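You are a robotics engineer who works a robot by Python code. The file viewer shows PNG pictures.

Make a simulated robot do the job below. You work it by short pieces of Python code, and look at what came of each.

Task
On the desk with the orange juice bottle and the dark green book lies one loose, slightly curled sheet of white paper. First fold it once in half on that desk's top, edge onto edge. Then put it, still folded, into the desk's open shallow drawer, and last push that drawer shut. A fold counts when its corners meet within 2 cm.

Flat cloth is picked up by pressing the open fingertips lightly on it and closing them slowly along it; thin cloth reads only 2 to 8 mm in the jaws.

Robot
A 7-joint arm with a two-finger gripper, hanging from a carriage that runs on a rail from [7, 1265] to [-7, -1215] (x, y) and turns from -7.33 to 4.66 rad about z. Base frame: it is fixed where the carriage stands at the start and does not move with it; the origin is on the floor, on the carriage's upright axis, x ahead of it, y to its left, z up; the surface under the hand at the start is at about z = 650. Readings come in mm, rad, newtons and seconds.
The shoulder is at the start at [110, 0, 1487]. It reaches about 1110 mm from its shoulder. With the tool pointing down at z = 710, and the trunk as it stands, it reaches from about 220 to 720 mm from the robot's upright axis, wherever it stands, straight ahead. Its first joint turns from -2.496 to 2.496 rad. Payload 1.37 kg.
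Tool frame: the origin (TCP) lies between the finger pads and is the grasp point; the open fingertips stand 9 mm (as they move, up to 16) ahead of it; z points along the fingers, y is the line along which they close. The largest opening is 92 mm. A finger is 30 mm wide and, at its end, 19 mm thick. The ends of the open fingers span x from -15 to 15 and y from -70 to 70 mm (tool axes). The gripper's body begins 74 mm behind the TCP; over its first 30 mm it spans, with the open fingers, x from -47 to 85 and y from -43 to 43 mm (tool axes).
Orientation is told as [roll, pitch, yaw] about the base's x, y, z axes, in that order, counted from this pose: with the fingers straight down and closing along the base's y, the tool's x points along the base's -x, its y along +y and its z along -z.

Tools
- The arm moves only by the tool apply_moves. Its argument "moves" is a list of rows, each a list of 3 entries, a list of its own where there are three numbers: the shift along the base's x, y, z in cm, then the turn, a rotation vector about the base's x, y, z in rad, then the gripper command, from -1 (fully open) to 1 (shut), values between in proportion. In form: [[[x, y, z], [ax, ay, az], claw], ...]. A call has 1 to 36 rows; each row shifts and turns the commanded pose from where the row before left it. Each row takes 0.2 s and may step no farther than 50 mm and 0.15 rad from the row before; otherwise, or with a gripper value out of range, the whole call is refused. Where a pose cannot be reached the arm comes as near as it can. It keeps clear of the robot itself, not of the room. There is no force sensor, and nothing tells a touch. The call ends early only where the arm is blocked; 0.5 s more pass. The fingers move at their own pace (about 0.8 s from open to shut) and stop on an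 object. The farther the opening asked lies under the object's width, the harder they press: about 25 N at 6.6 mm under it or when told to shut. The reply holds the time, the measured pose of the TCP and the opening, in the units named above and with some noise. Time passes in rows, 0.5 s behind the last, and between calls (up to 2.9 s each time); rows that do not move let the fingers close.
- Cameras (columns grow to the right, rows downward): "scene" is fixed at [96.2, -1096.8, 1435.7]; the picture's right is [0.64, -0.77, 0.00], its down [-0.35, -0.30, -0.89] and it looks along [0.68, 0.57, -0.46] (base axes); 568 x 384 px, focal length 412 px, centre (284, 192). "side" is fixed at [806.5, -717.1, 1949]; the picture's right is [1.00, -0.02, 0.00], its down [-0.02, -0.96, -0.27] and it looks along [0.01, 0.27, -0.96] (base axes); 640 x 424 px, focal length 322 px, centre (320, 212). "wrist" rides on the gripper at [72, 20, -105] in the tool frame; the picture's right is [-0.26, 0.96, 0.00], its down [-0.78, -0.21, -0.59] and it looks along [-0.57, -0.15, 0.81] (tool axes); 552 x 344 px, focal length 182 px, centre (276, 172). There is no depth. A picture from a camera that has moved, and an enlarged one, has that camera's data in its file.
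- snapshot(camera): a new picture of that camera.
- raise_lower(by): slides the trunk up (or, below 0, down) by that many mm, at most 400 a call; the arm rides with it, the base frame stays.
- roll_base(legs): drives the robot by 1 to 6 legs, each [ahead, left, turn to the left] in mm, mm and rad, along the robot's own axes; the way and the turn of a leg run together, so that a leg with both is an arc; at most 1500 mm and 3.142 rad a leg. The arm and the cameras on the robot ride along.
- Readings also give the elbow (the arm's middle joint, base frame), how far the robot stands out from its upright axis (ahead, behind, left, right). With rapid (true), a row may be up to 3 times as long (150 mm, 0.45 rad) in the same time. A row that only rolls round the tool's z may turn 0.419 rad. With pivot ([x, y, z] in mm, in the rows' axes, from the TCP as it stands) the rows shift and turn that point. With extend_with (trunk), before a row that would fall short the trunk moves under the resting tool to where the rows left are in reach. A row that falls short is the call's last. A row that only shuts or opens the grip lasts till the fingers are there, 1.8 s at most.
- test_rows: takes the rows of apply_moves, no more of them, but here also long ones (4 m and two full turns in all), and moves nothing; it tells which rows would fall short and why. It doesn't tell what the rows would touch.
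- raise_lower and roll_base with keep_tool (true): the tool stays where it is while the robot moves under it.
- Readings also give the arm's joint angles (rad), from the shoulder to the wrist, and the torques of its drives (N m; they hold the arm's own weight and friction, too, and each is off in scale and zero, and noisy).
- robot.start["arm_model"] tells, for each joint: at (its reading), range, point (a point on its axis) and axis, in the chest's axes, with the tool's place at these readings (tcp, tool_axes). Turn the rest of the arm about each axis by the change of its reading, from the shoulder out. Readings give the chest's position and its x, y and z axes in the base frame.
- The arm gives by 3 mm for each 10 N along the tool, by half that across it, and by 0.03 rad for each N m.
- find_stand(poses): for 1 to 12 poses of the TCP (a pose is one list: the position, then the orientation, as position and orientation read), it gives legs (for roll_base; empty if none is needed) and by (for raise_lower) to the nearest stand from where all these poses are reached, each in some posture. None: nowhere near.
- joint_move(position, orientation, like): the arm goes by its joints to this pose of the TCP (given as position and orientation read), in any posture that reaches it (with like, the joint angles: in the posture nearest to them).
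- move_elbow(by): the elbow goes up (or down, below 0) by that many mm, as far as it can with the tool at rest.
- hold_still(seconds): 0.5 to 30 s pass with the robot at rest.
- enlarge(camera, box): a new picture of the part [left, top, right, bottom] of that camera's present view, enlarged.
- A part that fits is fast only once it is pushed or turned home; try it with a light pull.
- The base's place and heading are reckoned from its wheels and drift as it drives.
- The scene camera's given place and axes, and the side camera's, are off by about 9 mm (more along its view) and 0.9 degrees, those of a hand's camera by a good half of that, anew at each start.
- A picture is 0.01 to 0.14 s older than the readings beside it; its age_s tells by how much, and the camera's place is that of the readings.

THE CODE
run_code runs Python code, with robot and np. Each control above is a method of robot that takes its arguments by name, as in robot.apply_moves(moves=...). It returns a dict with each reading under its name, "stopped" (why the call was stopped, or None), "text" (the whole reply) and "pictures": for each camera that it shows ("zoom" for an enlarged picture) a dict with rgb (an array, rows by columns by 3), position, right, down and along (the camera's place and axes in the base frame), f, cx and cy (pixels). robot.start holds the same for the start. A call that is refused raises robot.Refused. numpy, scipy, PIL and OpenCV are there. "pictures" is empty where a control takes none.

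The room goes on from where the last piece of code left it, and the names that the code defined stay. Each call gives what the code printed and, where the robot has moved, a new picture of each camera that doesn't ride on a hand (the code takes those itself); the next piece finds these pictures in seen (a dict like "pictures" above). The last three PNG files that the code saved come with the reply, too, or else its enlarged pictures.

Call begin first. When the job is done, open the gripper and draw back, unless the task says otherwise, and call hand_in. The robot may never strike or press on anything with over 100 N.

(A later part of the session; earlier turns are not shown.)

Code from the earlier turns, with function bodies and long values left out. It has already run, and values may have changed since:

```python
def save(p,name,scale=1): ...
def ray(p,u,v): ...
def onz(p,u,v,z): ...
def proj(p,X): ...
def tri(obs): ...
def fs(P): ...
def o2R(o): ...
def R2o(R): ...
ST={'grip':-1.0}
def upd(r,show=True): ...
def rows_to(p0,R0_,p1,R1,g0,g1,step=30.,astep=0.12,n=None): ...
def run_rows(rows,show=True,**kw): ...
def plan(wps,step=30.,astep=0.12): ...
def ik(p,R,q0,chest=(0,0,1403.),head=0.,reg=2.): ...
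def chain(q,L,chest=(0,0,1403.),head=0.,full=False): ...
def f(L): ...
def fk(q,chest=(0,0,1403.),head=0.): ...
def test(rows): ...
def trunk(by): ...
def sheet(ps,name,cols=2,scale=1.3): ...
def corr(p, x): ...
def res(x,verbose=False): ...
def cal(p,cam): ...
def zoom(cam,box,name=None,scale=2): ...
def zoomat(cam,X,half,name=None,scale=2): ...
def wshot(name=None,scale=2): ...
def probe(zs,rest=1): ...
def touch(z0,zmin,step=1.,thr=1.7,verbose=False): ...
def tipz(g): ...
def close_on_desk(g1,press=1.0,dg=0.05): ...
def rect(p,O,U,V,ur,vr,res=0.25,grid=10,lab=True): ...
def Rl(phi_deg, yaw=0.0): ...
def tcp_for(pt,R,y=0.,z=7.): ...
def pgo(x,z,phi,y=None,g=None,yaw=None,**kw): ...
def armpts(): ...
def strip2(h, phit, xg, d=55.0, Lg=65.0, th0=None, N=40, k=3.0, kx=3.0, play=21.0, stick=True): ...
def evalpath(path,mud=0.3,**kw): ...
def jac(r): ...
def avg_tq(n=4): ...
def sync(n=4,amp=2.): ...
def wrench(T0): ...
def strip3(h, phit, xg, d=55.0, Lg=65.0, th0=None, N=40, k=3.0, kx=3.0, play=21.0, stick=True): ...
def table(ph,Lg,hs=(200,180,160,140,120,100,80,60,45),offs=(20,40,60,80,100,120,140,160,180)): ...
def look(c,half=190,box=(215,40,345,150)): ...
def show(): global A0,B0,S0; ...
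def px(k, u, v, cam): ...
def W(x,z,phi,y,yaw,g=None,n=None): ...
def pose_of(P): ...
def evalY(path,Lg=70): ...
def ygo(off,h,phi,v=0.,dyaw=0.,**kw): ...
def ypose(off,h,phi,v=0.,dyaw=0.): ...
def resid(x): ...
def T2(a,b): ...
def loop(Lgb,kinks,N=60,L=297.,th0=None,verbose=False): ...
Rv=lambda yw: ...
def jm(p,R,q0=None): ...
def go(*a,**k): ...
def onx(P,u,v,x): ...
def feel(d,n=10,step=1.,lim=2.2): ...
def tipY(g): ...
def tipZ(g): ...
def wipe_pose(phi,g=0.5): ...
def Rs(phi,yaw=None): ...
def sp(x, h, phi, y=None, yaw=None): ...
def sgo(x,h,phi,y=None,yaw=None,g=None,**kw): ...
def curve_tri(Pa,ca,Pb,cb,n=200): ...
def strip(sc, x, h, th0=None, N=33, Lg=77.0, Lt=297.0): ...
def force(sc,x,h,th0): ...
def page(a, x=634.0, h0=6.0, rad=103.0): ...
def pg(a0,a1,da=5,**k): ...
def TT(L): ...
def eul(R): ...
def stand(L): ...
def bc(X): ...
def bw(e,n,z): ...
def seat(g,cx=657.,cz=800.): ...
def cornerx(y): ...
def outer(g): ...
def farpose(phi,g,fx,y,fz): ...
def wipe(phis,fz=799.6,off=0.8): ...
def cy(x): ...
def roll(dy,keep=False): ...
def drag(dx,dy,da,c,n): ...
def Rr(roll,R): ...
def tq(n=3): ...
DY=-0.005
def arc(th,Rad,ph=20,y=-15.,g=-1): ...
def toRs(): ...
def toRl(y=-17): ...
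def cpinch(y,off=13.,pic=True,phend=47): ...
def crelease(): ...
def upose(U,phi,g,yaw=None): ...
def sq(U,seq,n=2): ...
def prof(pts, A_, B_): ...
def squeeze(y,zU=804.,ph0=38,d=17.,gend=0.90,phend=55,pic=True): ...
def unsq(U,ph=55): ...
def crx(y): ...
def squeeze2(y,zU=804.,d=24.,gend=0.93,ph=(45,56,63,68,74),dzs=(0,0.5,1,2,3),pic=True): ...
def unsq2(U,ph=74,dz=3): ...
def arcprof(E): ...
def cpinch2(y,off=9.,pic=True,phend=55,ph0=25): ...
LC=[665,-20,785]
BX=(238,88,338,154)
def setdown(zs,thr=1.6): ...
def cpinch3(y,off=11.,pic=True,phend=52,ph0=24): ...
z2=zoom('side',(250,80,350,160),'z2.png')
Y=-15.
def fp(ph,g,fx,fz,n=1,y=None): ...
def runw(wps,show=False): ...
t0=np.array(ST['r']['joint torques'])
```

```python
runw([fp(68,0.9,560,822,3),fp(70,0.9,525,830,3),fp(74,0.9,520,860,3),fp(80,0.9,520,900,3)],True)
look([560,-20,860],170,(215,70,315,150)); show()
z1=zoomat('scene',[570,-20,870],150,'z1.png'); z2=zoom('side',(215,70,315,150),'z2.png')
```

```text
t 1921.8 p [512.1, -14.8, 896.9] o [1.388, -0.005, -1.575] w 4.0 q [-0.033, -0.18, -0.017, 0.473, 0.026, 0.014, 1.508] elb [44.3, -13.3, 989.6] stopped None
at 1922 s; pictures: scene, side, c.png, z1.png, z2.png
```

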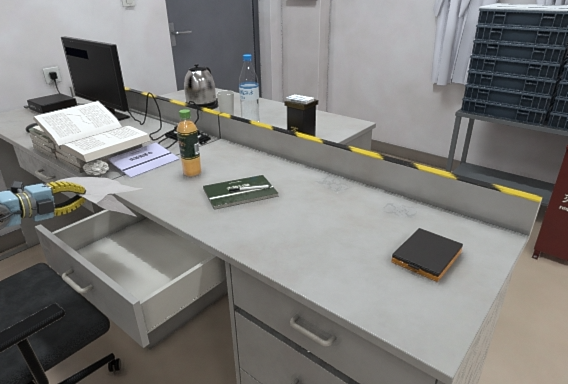

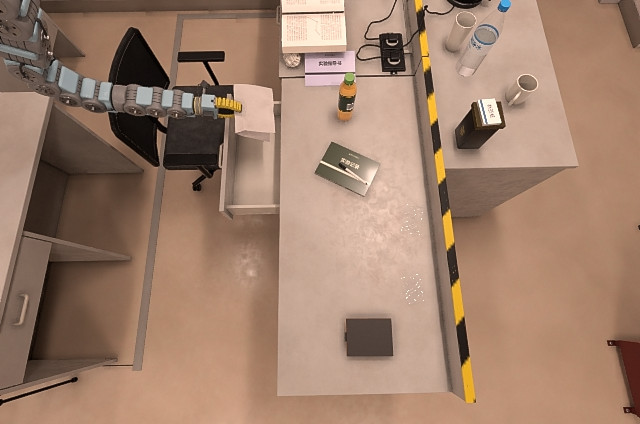

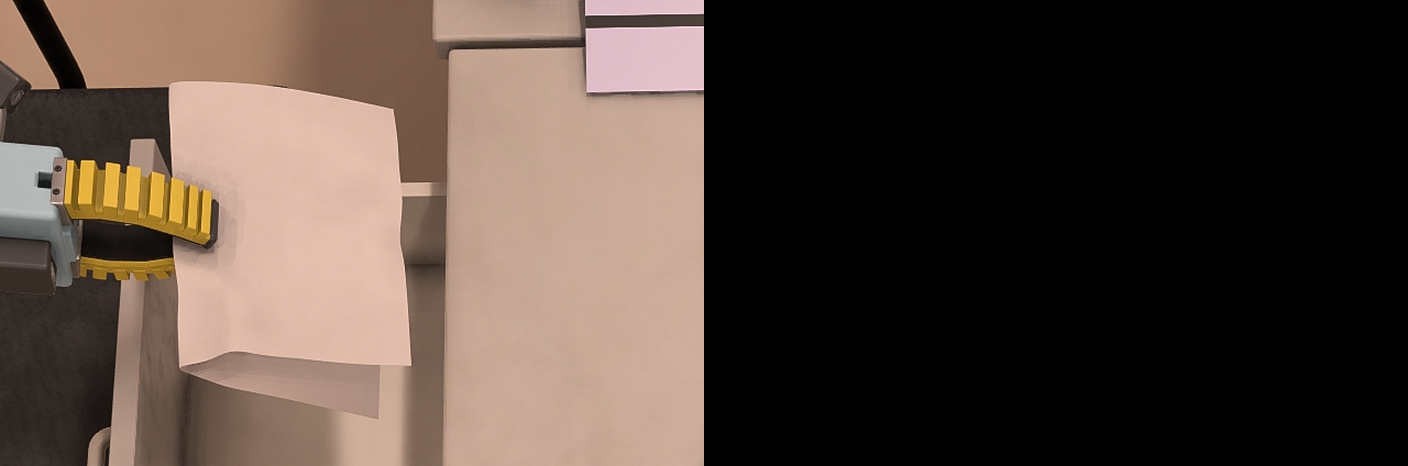

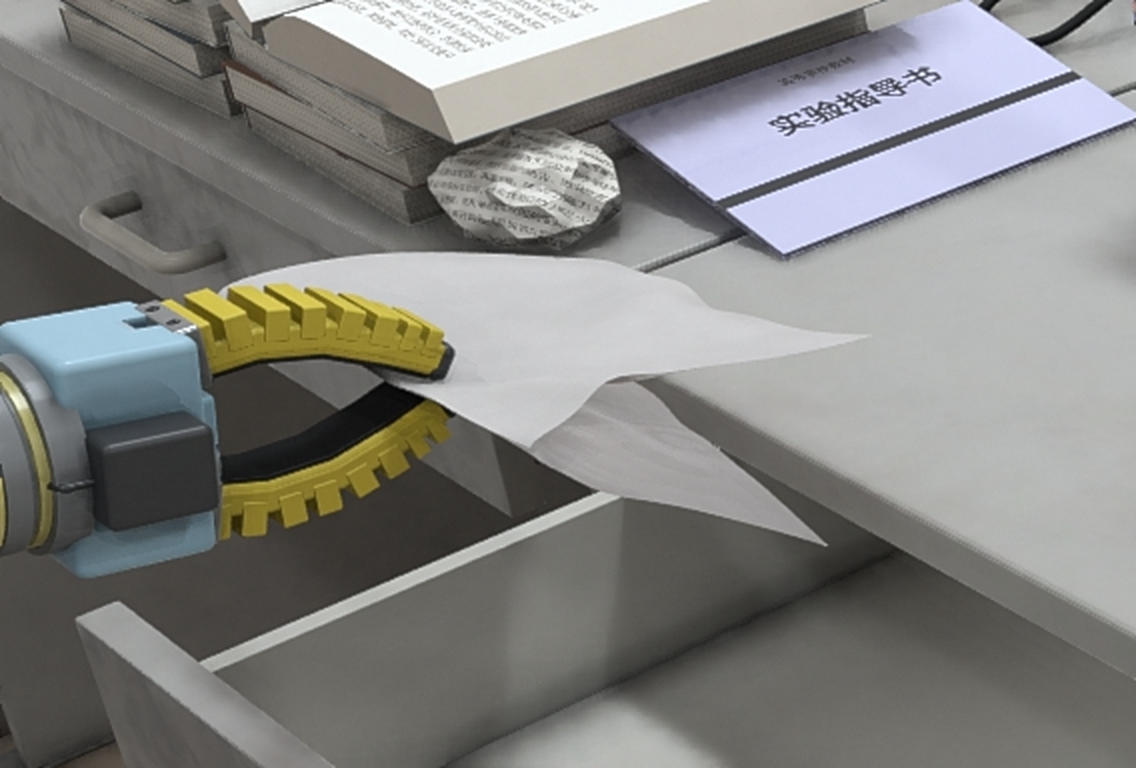

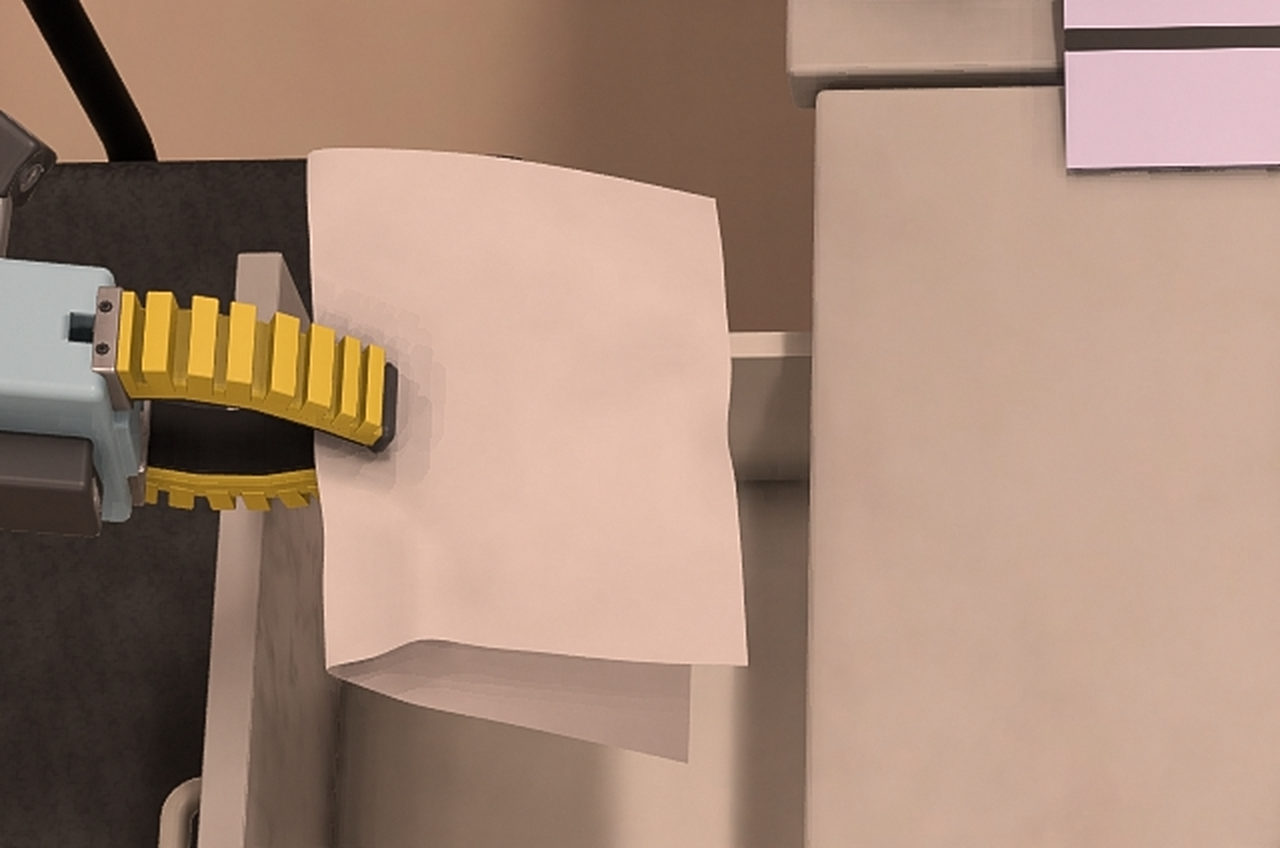

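```python
P=TT([((869,336),(747,665)),((827,546),(688,763)),((531,447),(327,667))])
print(onz(z2,715/2,198/2,860).round(1),onz(z2,308/2,152/2,905).round(1))
runw([fp(80,0.9,530,925,2),fp(78,0.9,640,925,5),fp(76,0.9,655,870,4)],True)
look([700,-20,840],170,(250,80,350,160))
runw([fp(76,0.9,655,840,3),fp(76,0.9,654,815,4)],True)
look([700,-20,840],170,(250,80,350,160)); show()
```

```text
[[ 649.7 -110.3  887.     2. ]
 [ 617.1 -104.6  805.4    0.2]
 [ 508.7 -117.4  903.1    0.4]]
[632.1  98.7 860. ] [492.9  88.3 905. ]
t 1924.8 p [643.0, -13.9, 867.9] o [1.321, -0.006, -1.575] w 4.0 q [-0.017, -0.052, -0.019, 0.382, -0.056, -0.017, 1.583] elb [179.3, -10.7, 977.0] stopped None
t 1926.9 p [643.6, -15.6, 814.0] o [1.321, -0.006, -1.575] w 4.0 q [-0.002, -0.024, -0.019, 0.305, -0.045, 0.056, 1.567] elb [190.5, -11.0, 964.5] stopped None
at 1927 s; pictures: scene, side, a.png, b.png, c.png
```

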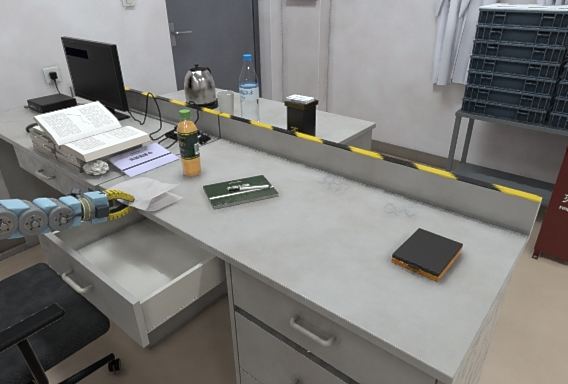

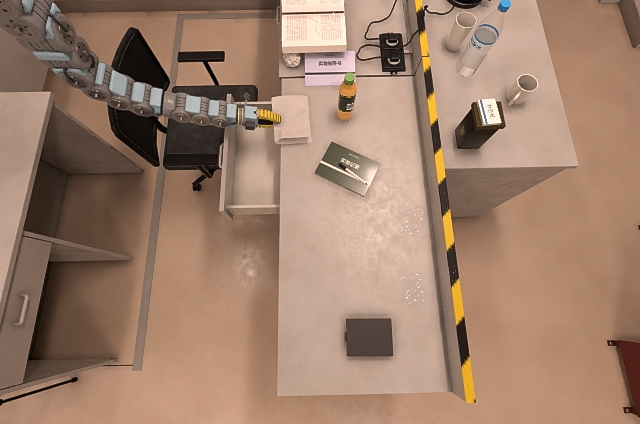

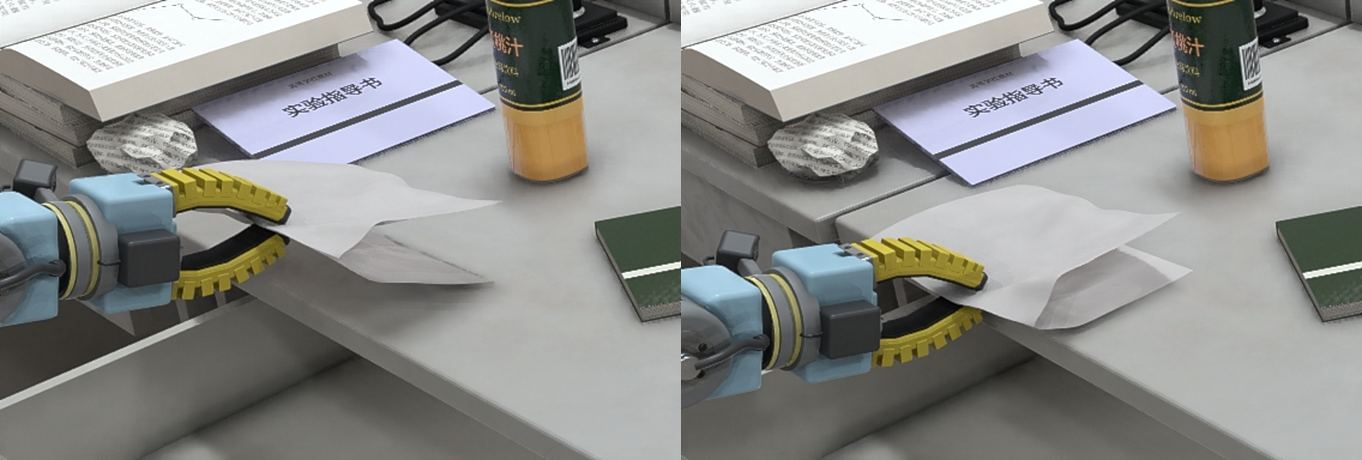

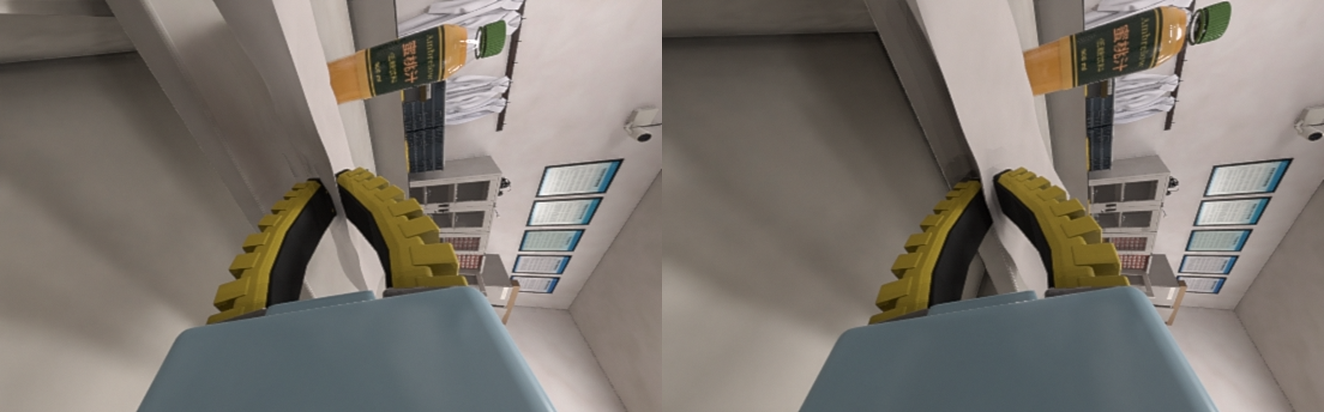

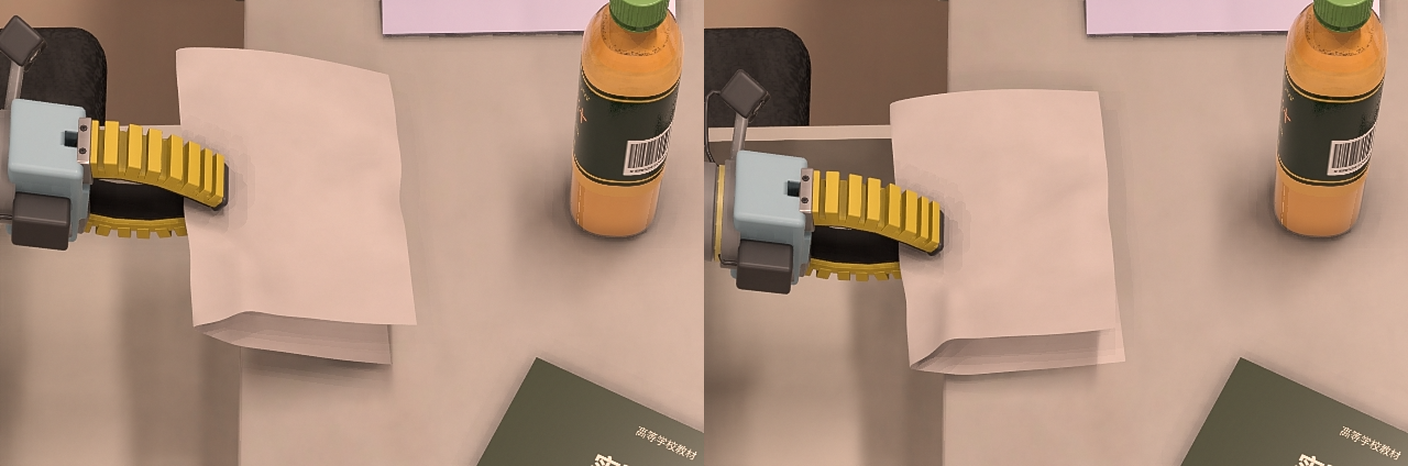

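```python
DY0=DY
DY=DY0-0.05
runw([fp(72,0.9,657,808,3)])
runw([fp(62,0.75,664,808),fp(52,0.55,670,808),fp(42,0.3,678,806.5),fp(35,0.0,690,805),fp(30,-0.2,700,804)],True)
t0=np.array(ST['r']['joint torques'])
look([700,-20,840],170,(250,80,350,160)); show()
```

```text
Traceback (most recent call last):
  File "code292", line 4, in <module>
    runw([fp(62,0.75,664,808),fp(52,0.55,670,808),fp(42,0.3,678,806.5),fp(35,0.0,690,805),fp(30,-0.2,700,804)],True)
    ~~~~^^^^^^^^^^^^^^^^^^^^^^^^^^^^^^^^^^^^^^^^^^^^^^^^^^^^^^^^^^^^^^^^^^^^^^^^^^^^^^^^^^^^^^^^^^^^^^^^^^^^^^^^^^^^
  File "code288", line 8, in runw
    ST['bad']=False; run_rows(rows,show=show)
                     ~~~~~~~~^^^^^^^^^^^^^^^^
  File "code7", line 12, in run_rows
    r=robot.apply_moves(moves=ch,**kw)
Refused: row 1 steps farther than a row can; nothing moved
at 1929 s; pictures: scene, side
```

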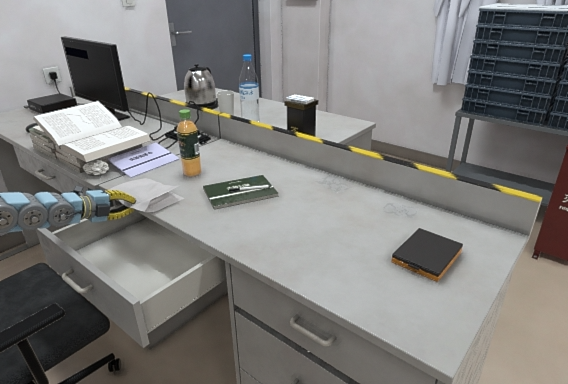

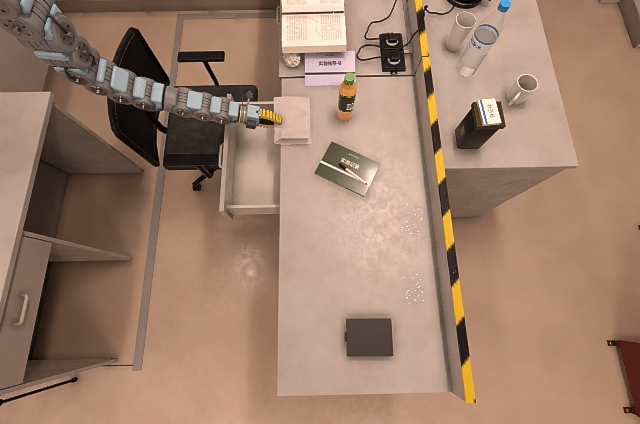

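```python
runw([fp(67,0.82,660.5,808),fp(62,0.74,664,808),fp(57,0.65,667,808),fp(52,0.55,670,808),fp(47,0.43,674,807),fp(42,0.3,678,806.5)],True)
look([700,-20,840],170,(250,80,350,160))
runw([fp(38,0.15,684,806),fp(35,0.0,690,805),fp(32,-0.1,695,804.5),fp(30,-0.2,700,804)],True)
t0=np.array(ST['r']['joint torques'])
look([700,-20,840],170,(250,80,350,160)); show()
```

```text
t 1930.4 p [655.3, -14.6, 801.7] o [0.73, 0.001, -1.625] w 32.4 q [0.073, 0.007, -0.113, 0.403, -0.187, -0.3, 1.504] elb [263.0, 16.7, 1005.4] stopped None
t 1932.3 p [665.0, -13.9, 801.1] o [0.52, -0.001, -1.624] w 55.4 q [0.084, 0.052, -0.119, 0.389, -0.211, -0.398, 1.518] elb [312.7, 16.5, 1026.8] stopped None
at 1933 s; pictures: scene, side, a.png, b.png, c.png
```

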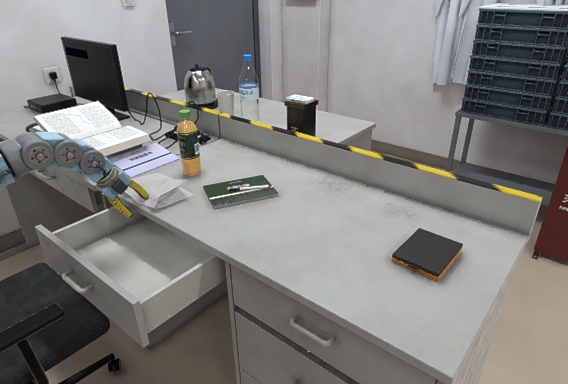

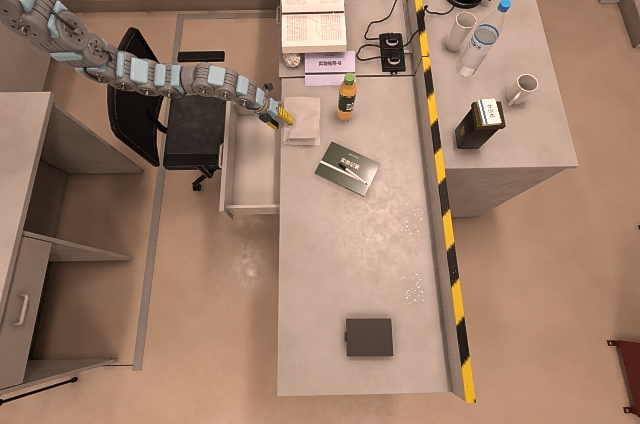

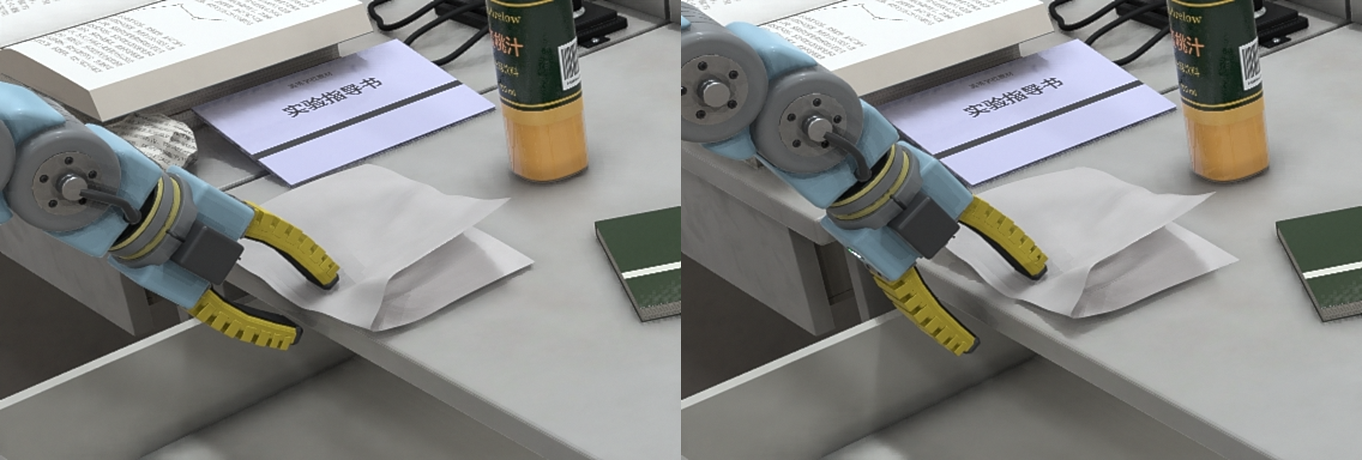

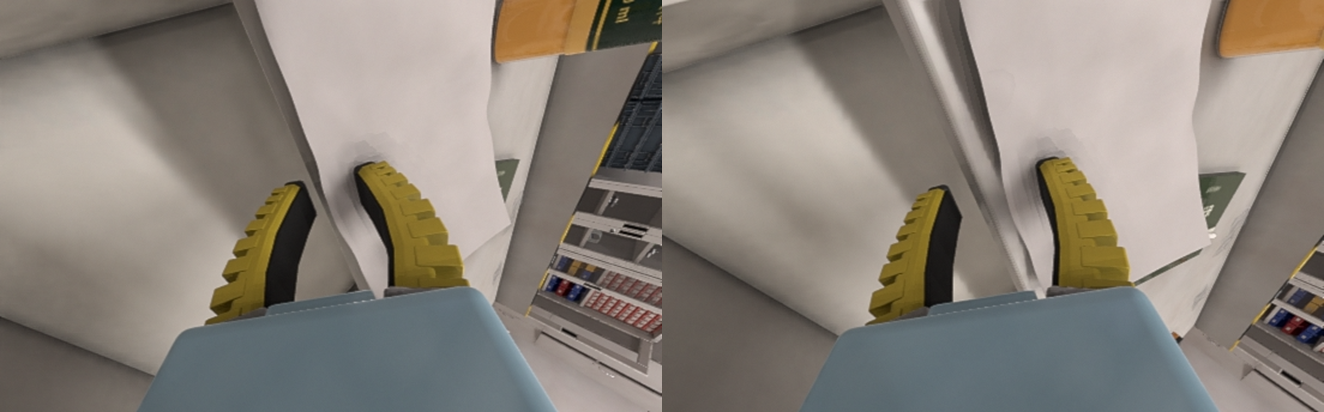

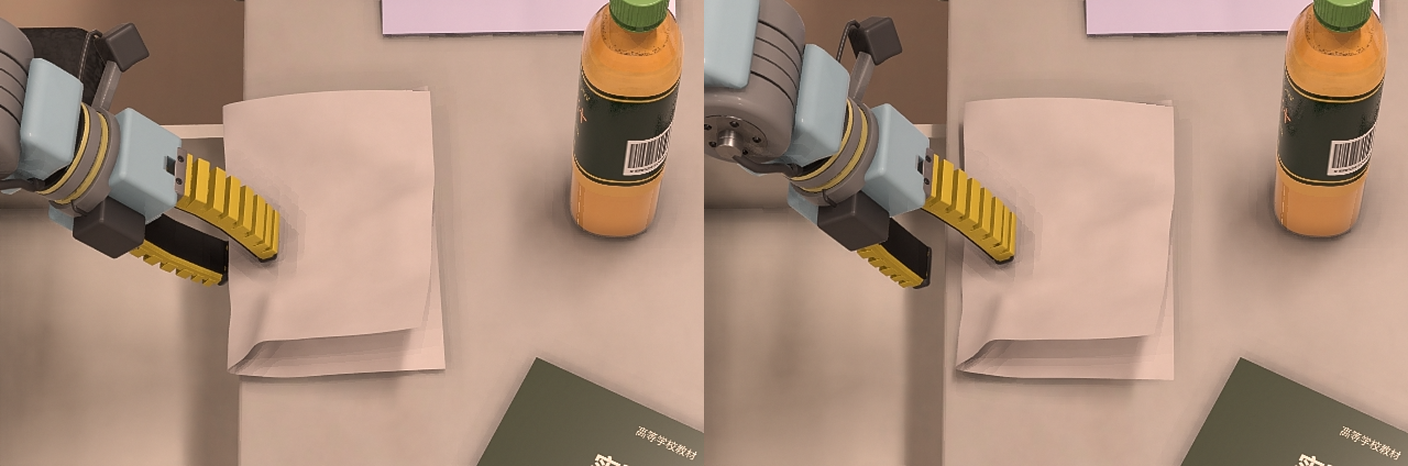

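```python
runw([fp(28,-0.35,707,804),fp(26,-0.5,714,804),fp(24,-0.5,714,803)],True)
t0=np.array(ST['r']['joint torques'])
for fz in (801.5,800,798.5):
    runw([fp(24,-0.5,714,fz)]); print(fz,(np.array(ST['r']['joint torques'])-t0).round(2))
robot.hold_still(seconds=2)
look([720,-20,840],170,(250,80,350,160))
runw([fp(24,-0.5,714,803),fp(24,-0.5,713,808),fp(24,-0.5,711,814)])
look([720,-20,840],170,(250,80,350,160))
runw([fp(24,-0.5,707,821),fp(24,-0.5,700,828),fp(24,-0.5,690,834),fp(24,-0.5,675,840),fp(24,-0.5,640,850),fp(24,-0.5,610,870)])
look([720,-20,840],170,(250,80,350,160))
robot.hold_still(seconds=3)
look([720,-20,840],170,(250,80,350,160)); show()
```

```text
t 1933.8 p [672.4, -14.3, 799.7] o [0.415, -0.006, -1.624] w 69.0 q [0.089, 0.082, -0.12, 0.37, -0.225, -0.436, 1.534] elb [342.9, 13.9, 1039.8] stopped None
801.5 [ 0.55 -1.4   0.18 -2.11  0.08 -0.58 -0.06]
800 [ 0.76 -4.03  0.22 -4.76  0.1  -1.19 -0.06]
798.5 [ 0.36 -8.02  0.79 -8.64 -0.01 -2.44 -0.07]
at 1946 s; pictures: scene, side, a.png, b.png, c.png
```

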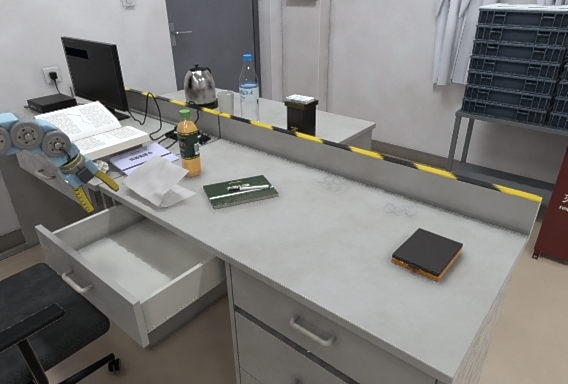

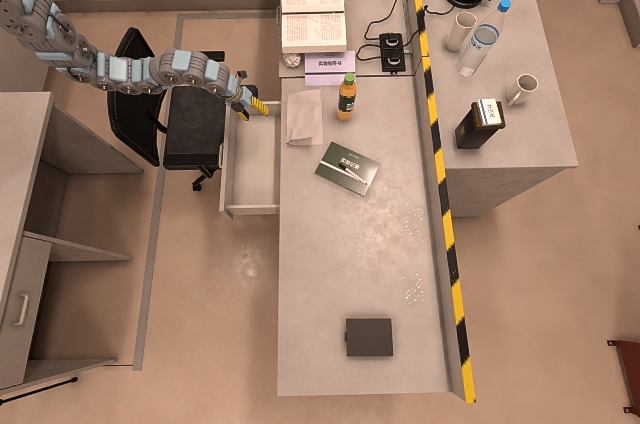

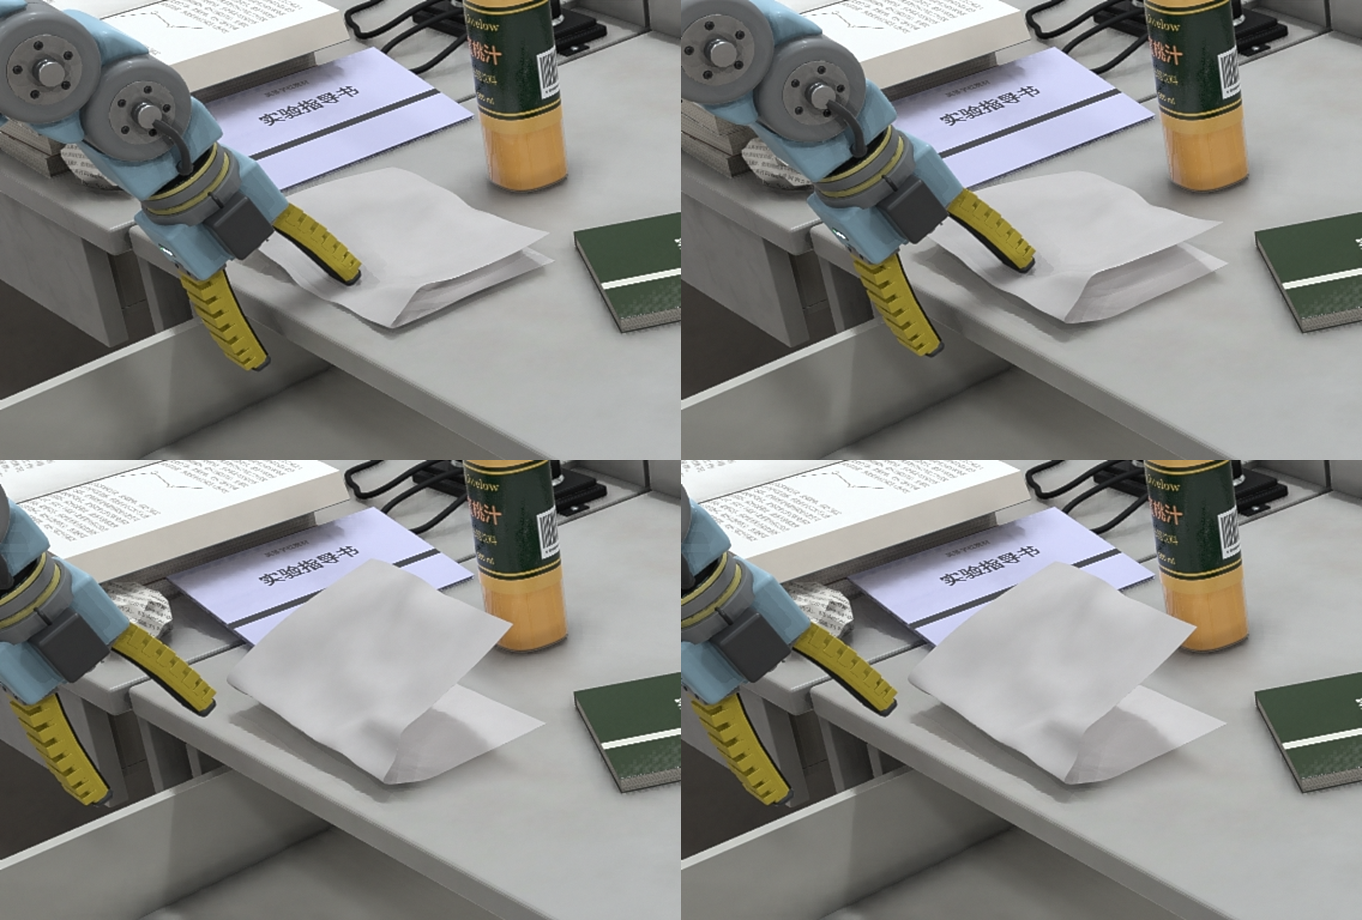

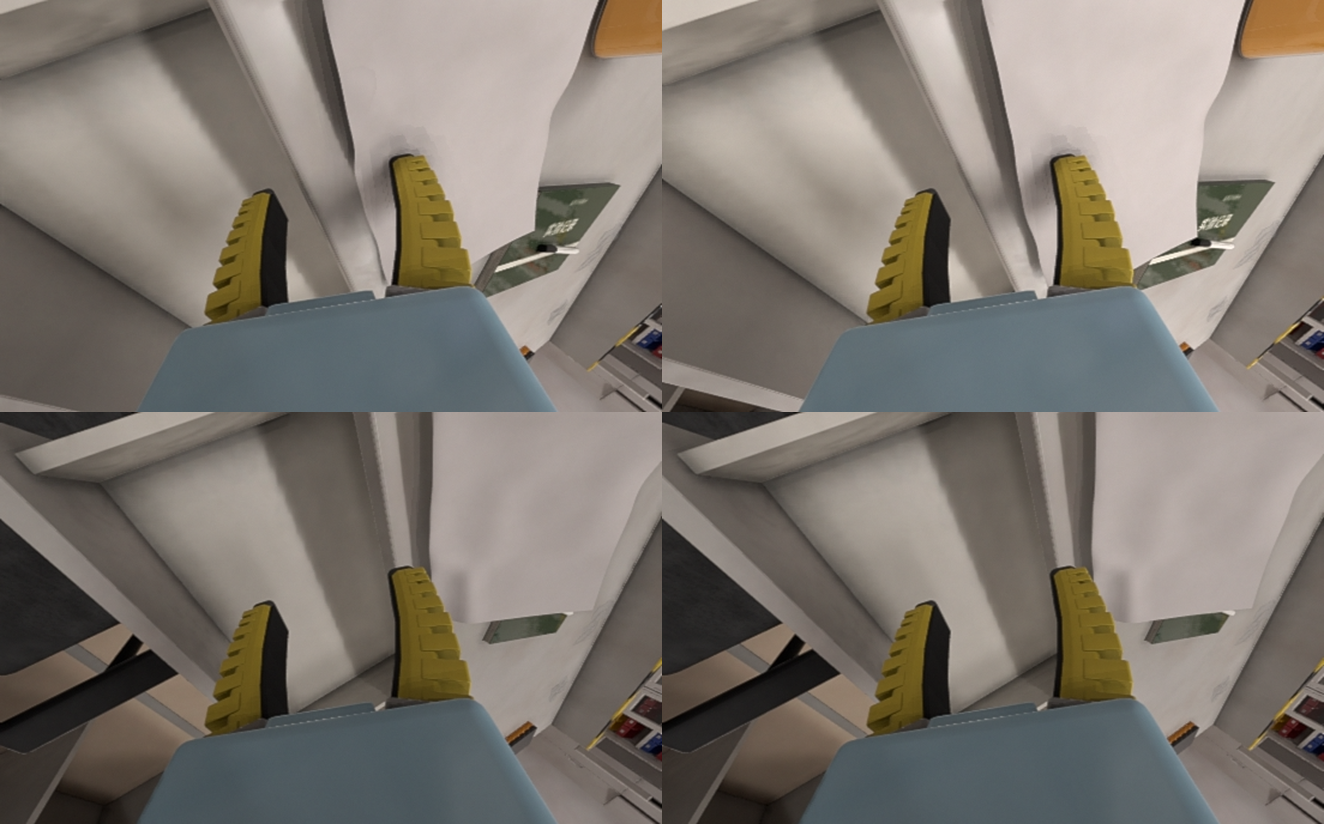

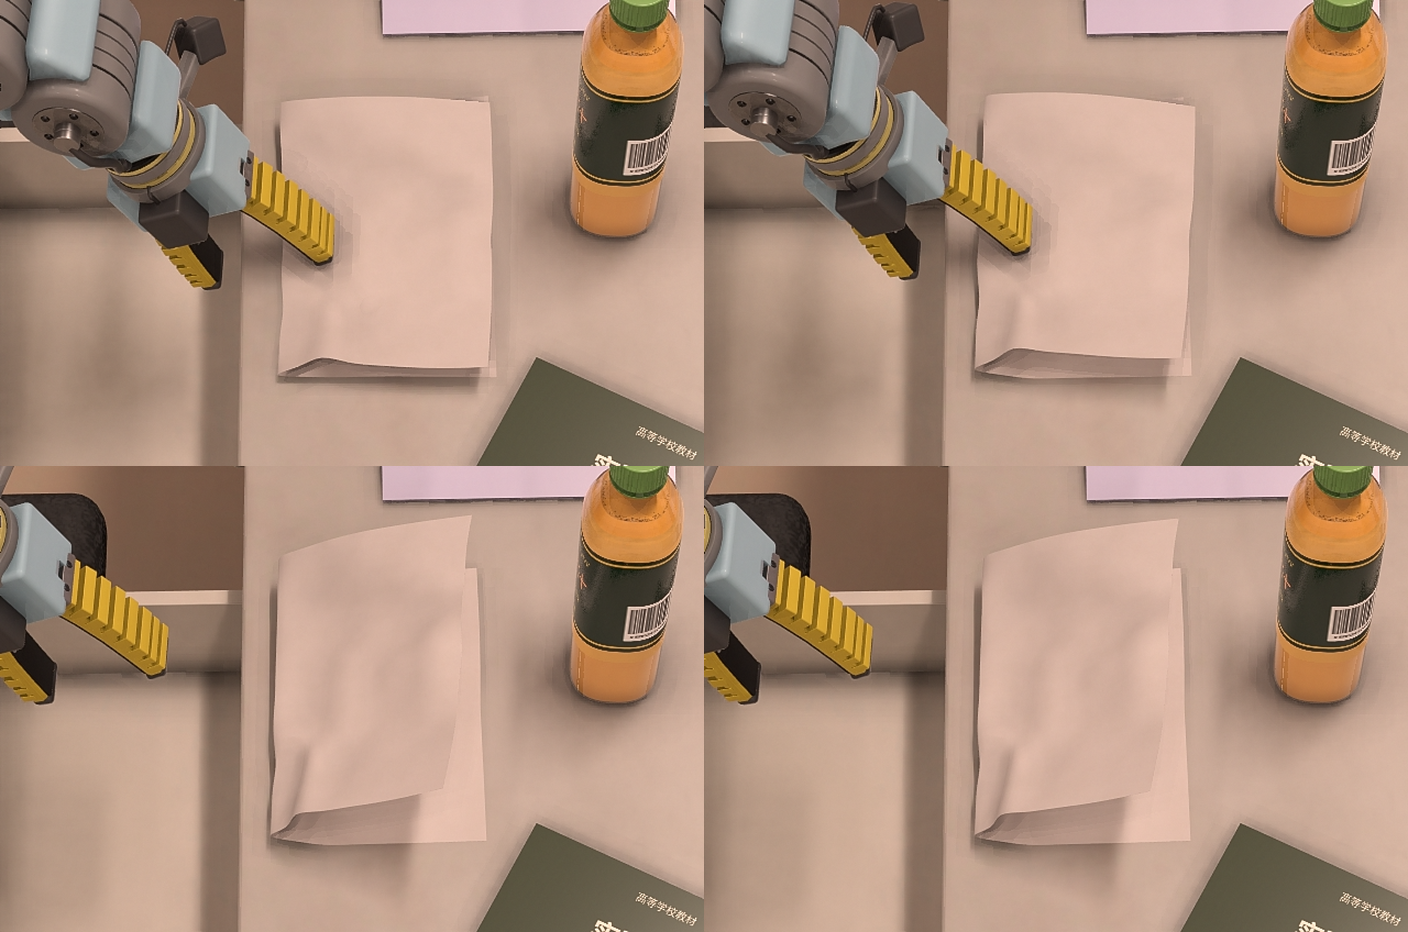

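```python
DY=DY0
def pics(c=(750,-20,830),half=150,box=(262,78,342,158)):
    global z1,z2
    z1=zoomat('scene',list(c),half,'z1.png'); z2=zoom('side',box,'z2.png')
pics()
```

```text
at 1946 s; pictures: z1.png, z2.png
```

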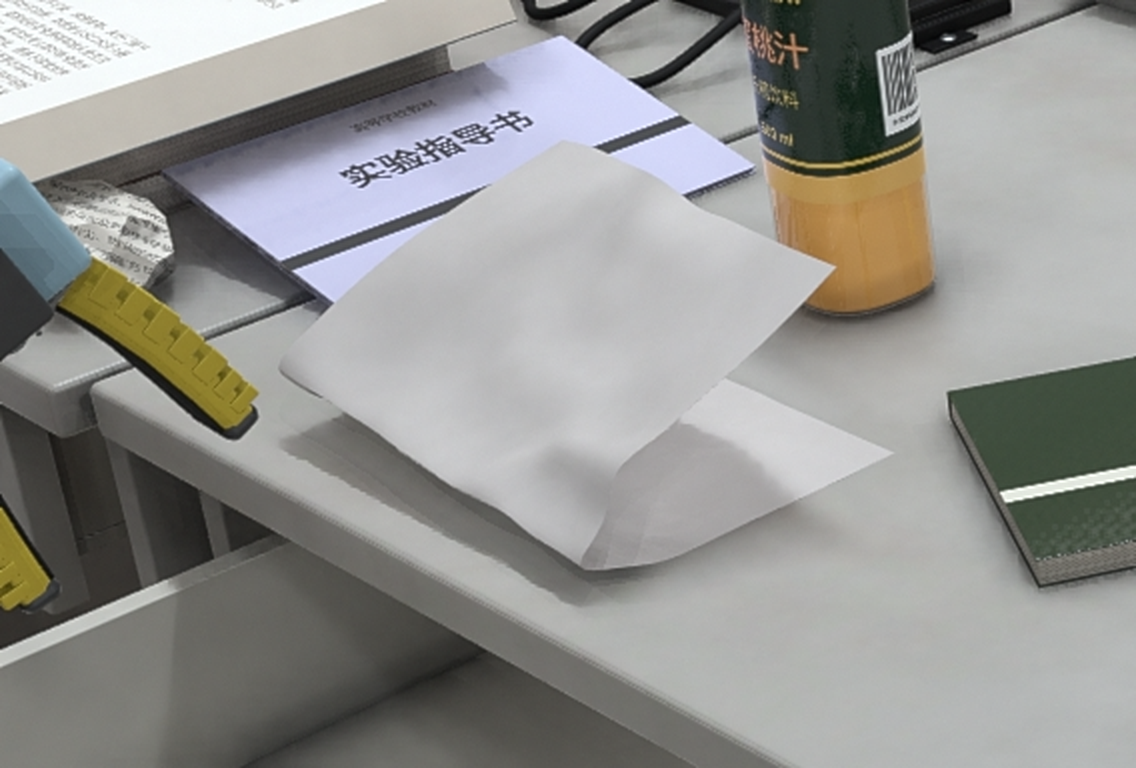

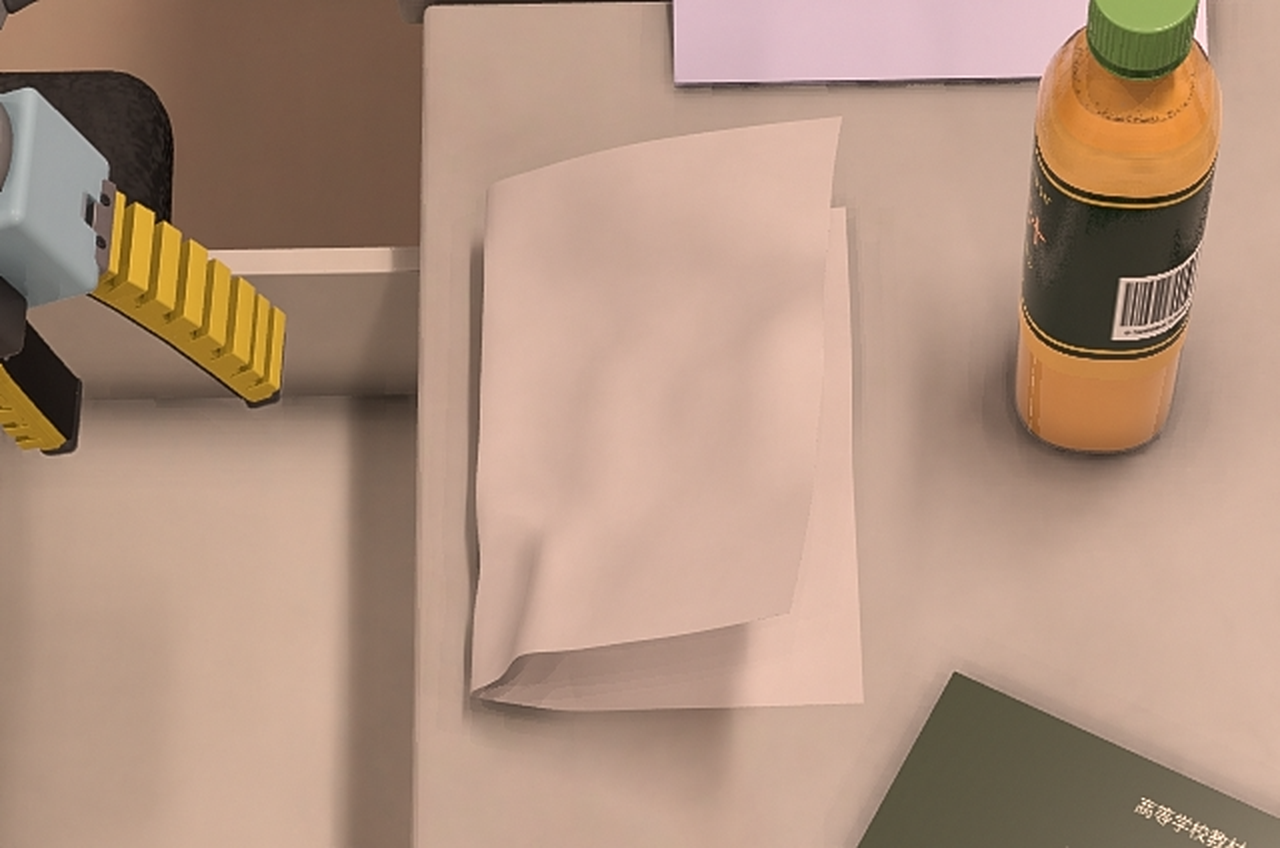

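```python
P=TT([((584,566),(473,695)),((280,370),(488,190)),((837,267),(790,613)),((893,452),(863,703)),((563,141),(841,117)),((620,468),(525,654))])
print(onz(z2,846/2,208/2,802).round(1))
```

```text
[[ 684.  -117.5  812.8    0.6]
 [ 690.4   87.9  826.5    0.2]
 [ 801.6 -131.4  893.2    0. ]
 [ 827.6 -117.   799.1    0.6]
 [ 824.6   74.2  883.6    0.2]
 [ 705.6 -117.8  844.     0.4]]
[827.   93.6 802. ]
at 1946 s; pictures: none, as the robot has not moved
```

```python
def press(cx,y,r=14.,fz=798.5,ph=14,g=-0.5,hold=3,pic=False):
    dn=[(r-14,852),(r-11,832),(r-8,821),(r-3,811),(r-1,805),(r,801.5),(r,fz)]
    runw([fp(ph,g,cx+r-16,868,None,y)])
    t0=np.array(ST['r']['joint torques'])
    runw([fp(ph,g,cx+a,z,1,y) for a,z in dn]+[fp(ph,g,cx+r,fz,hold,y)])
    print(y,(np.array(ST['r']['joint torques'])-t0).round(2))
    if pic: look([720,-20,830],150,(250,80,350,160))
    runw([fp(ph,g,cx+a,z,1,y) for a,z in dn[::-1][1:]])
press(685,-42,pic=True)
press(685,-70)
press(684,-101,pic=True)
runw([fp(14,-0.5,640,880,None,-60)])
look([720,-20,830],150,(250,80,350,160)); show()
```

```text
-42 [ -0.48 -12.58   0.05  -9.71  -0.06  -2.41   0.02]
-70 [ 0.51 -9.82  0.6  -9.1  -0.11 -1.82 -0.05]
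-101 [ 0.24 -8.86 -0.01 -9.45 -0.09 -1.95 -0.06]
at 1964 s; pictures: scene, side, a.png, b.png, c.png
```

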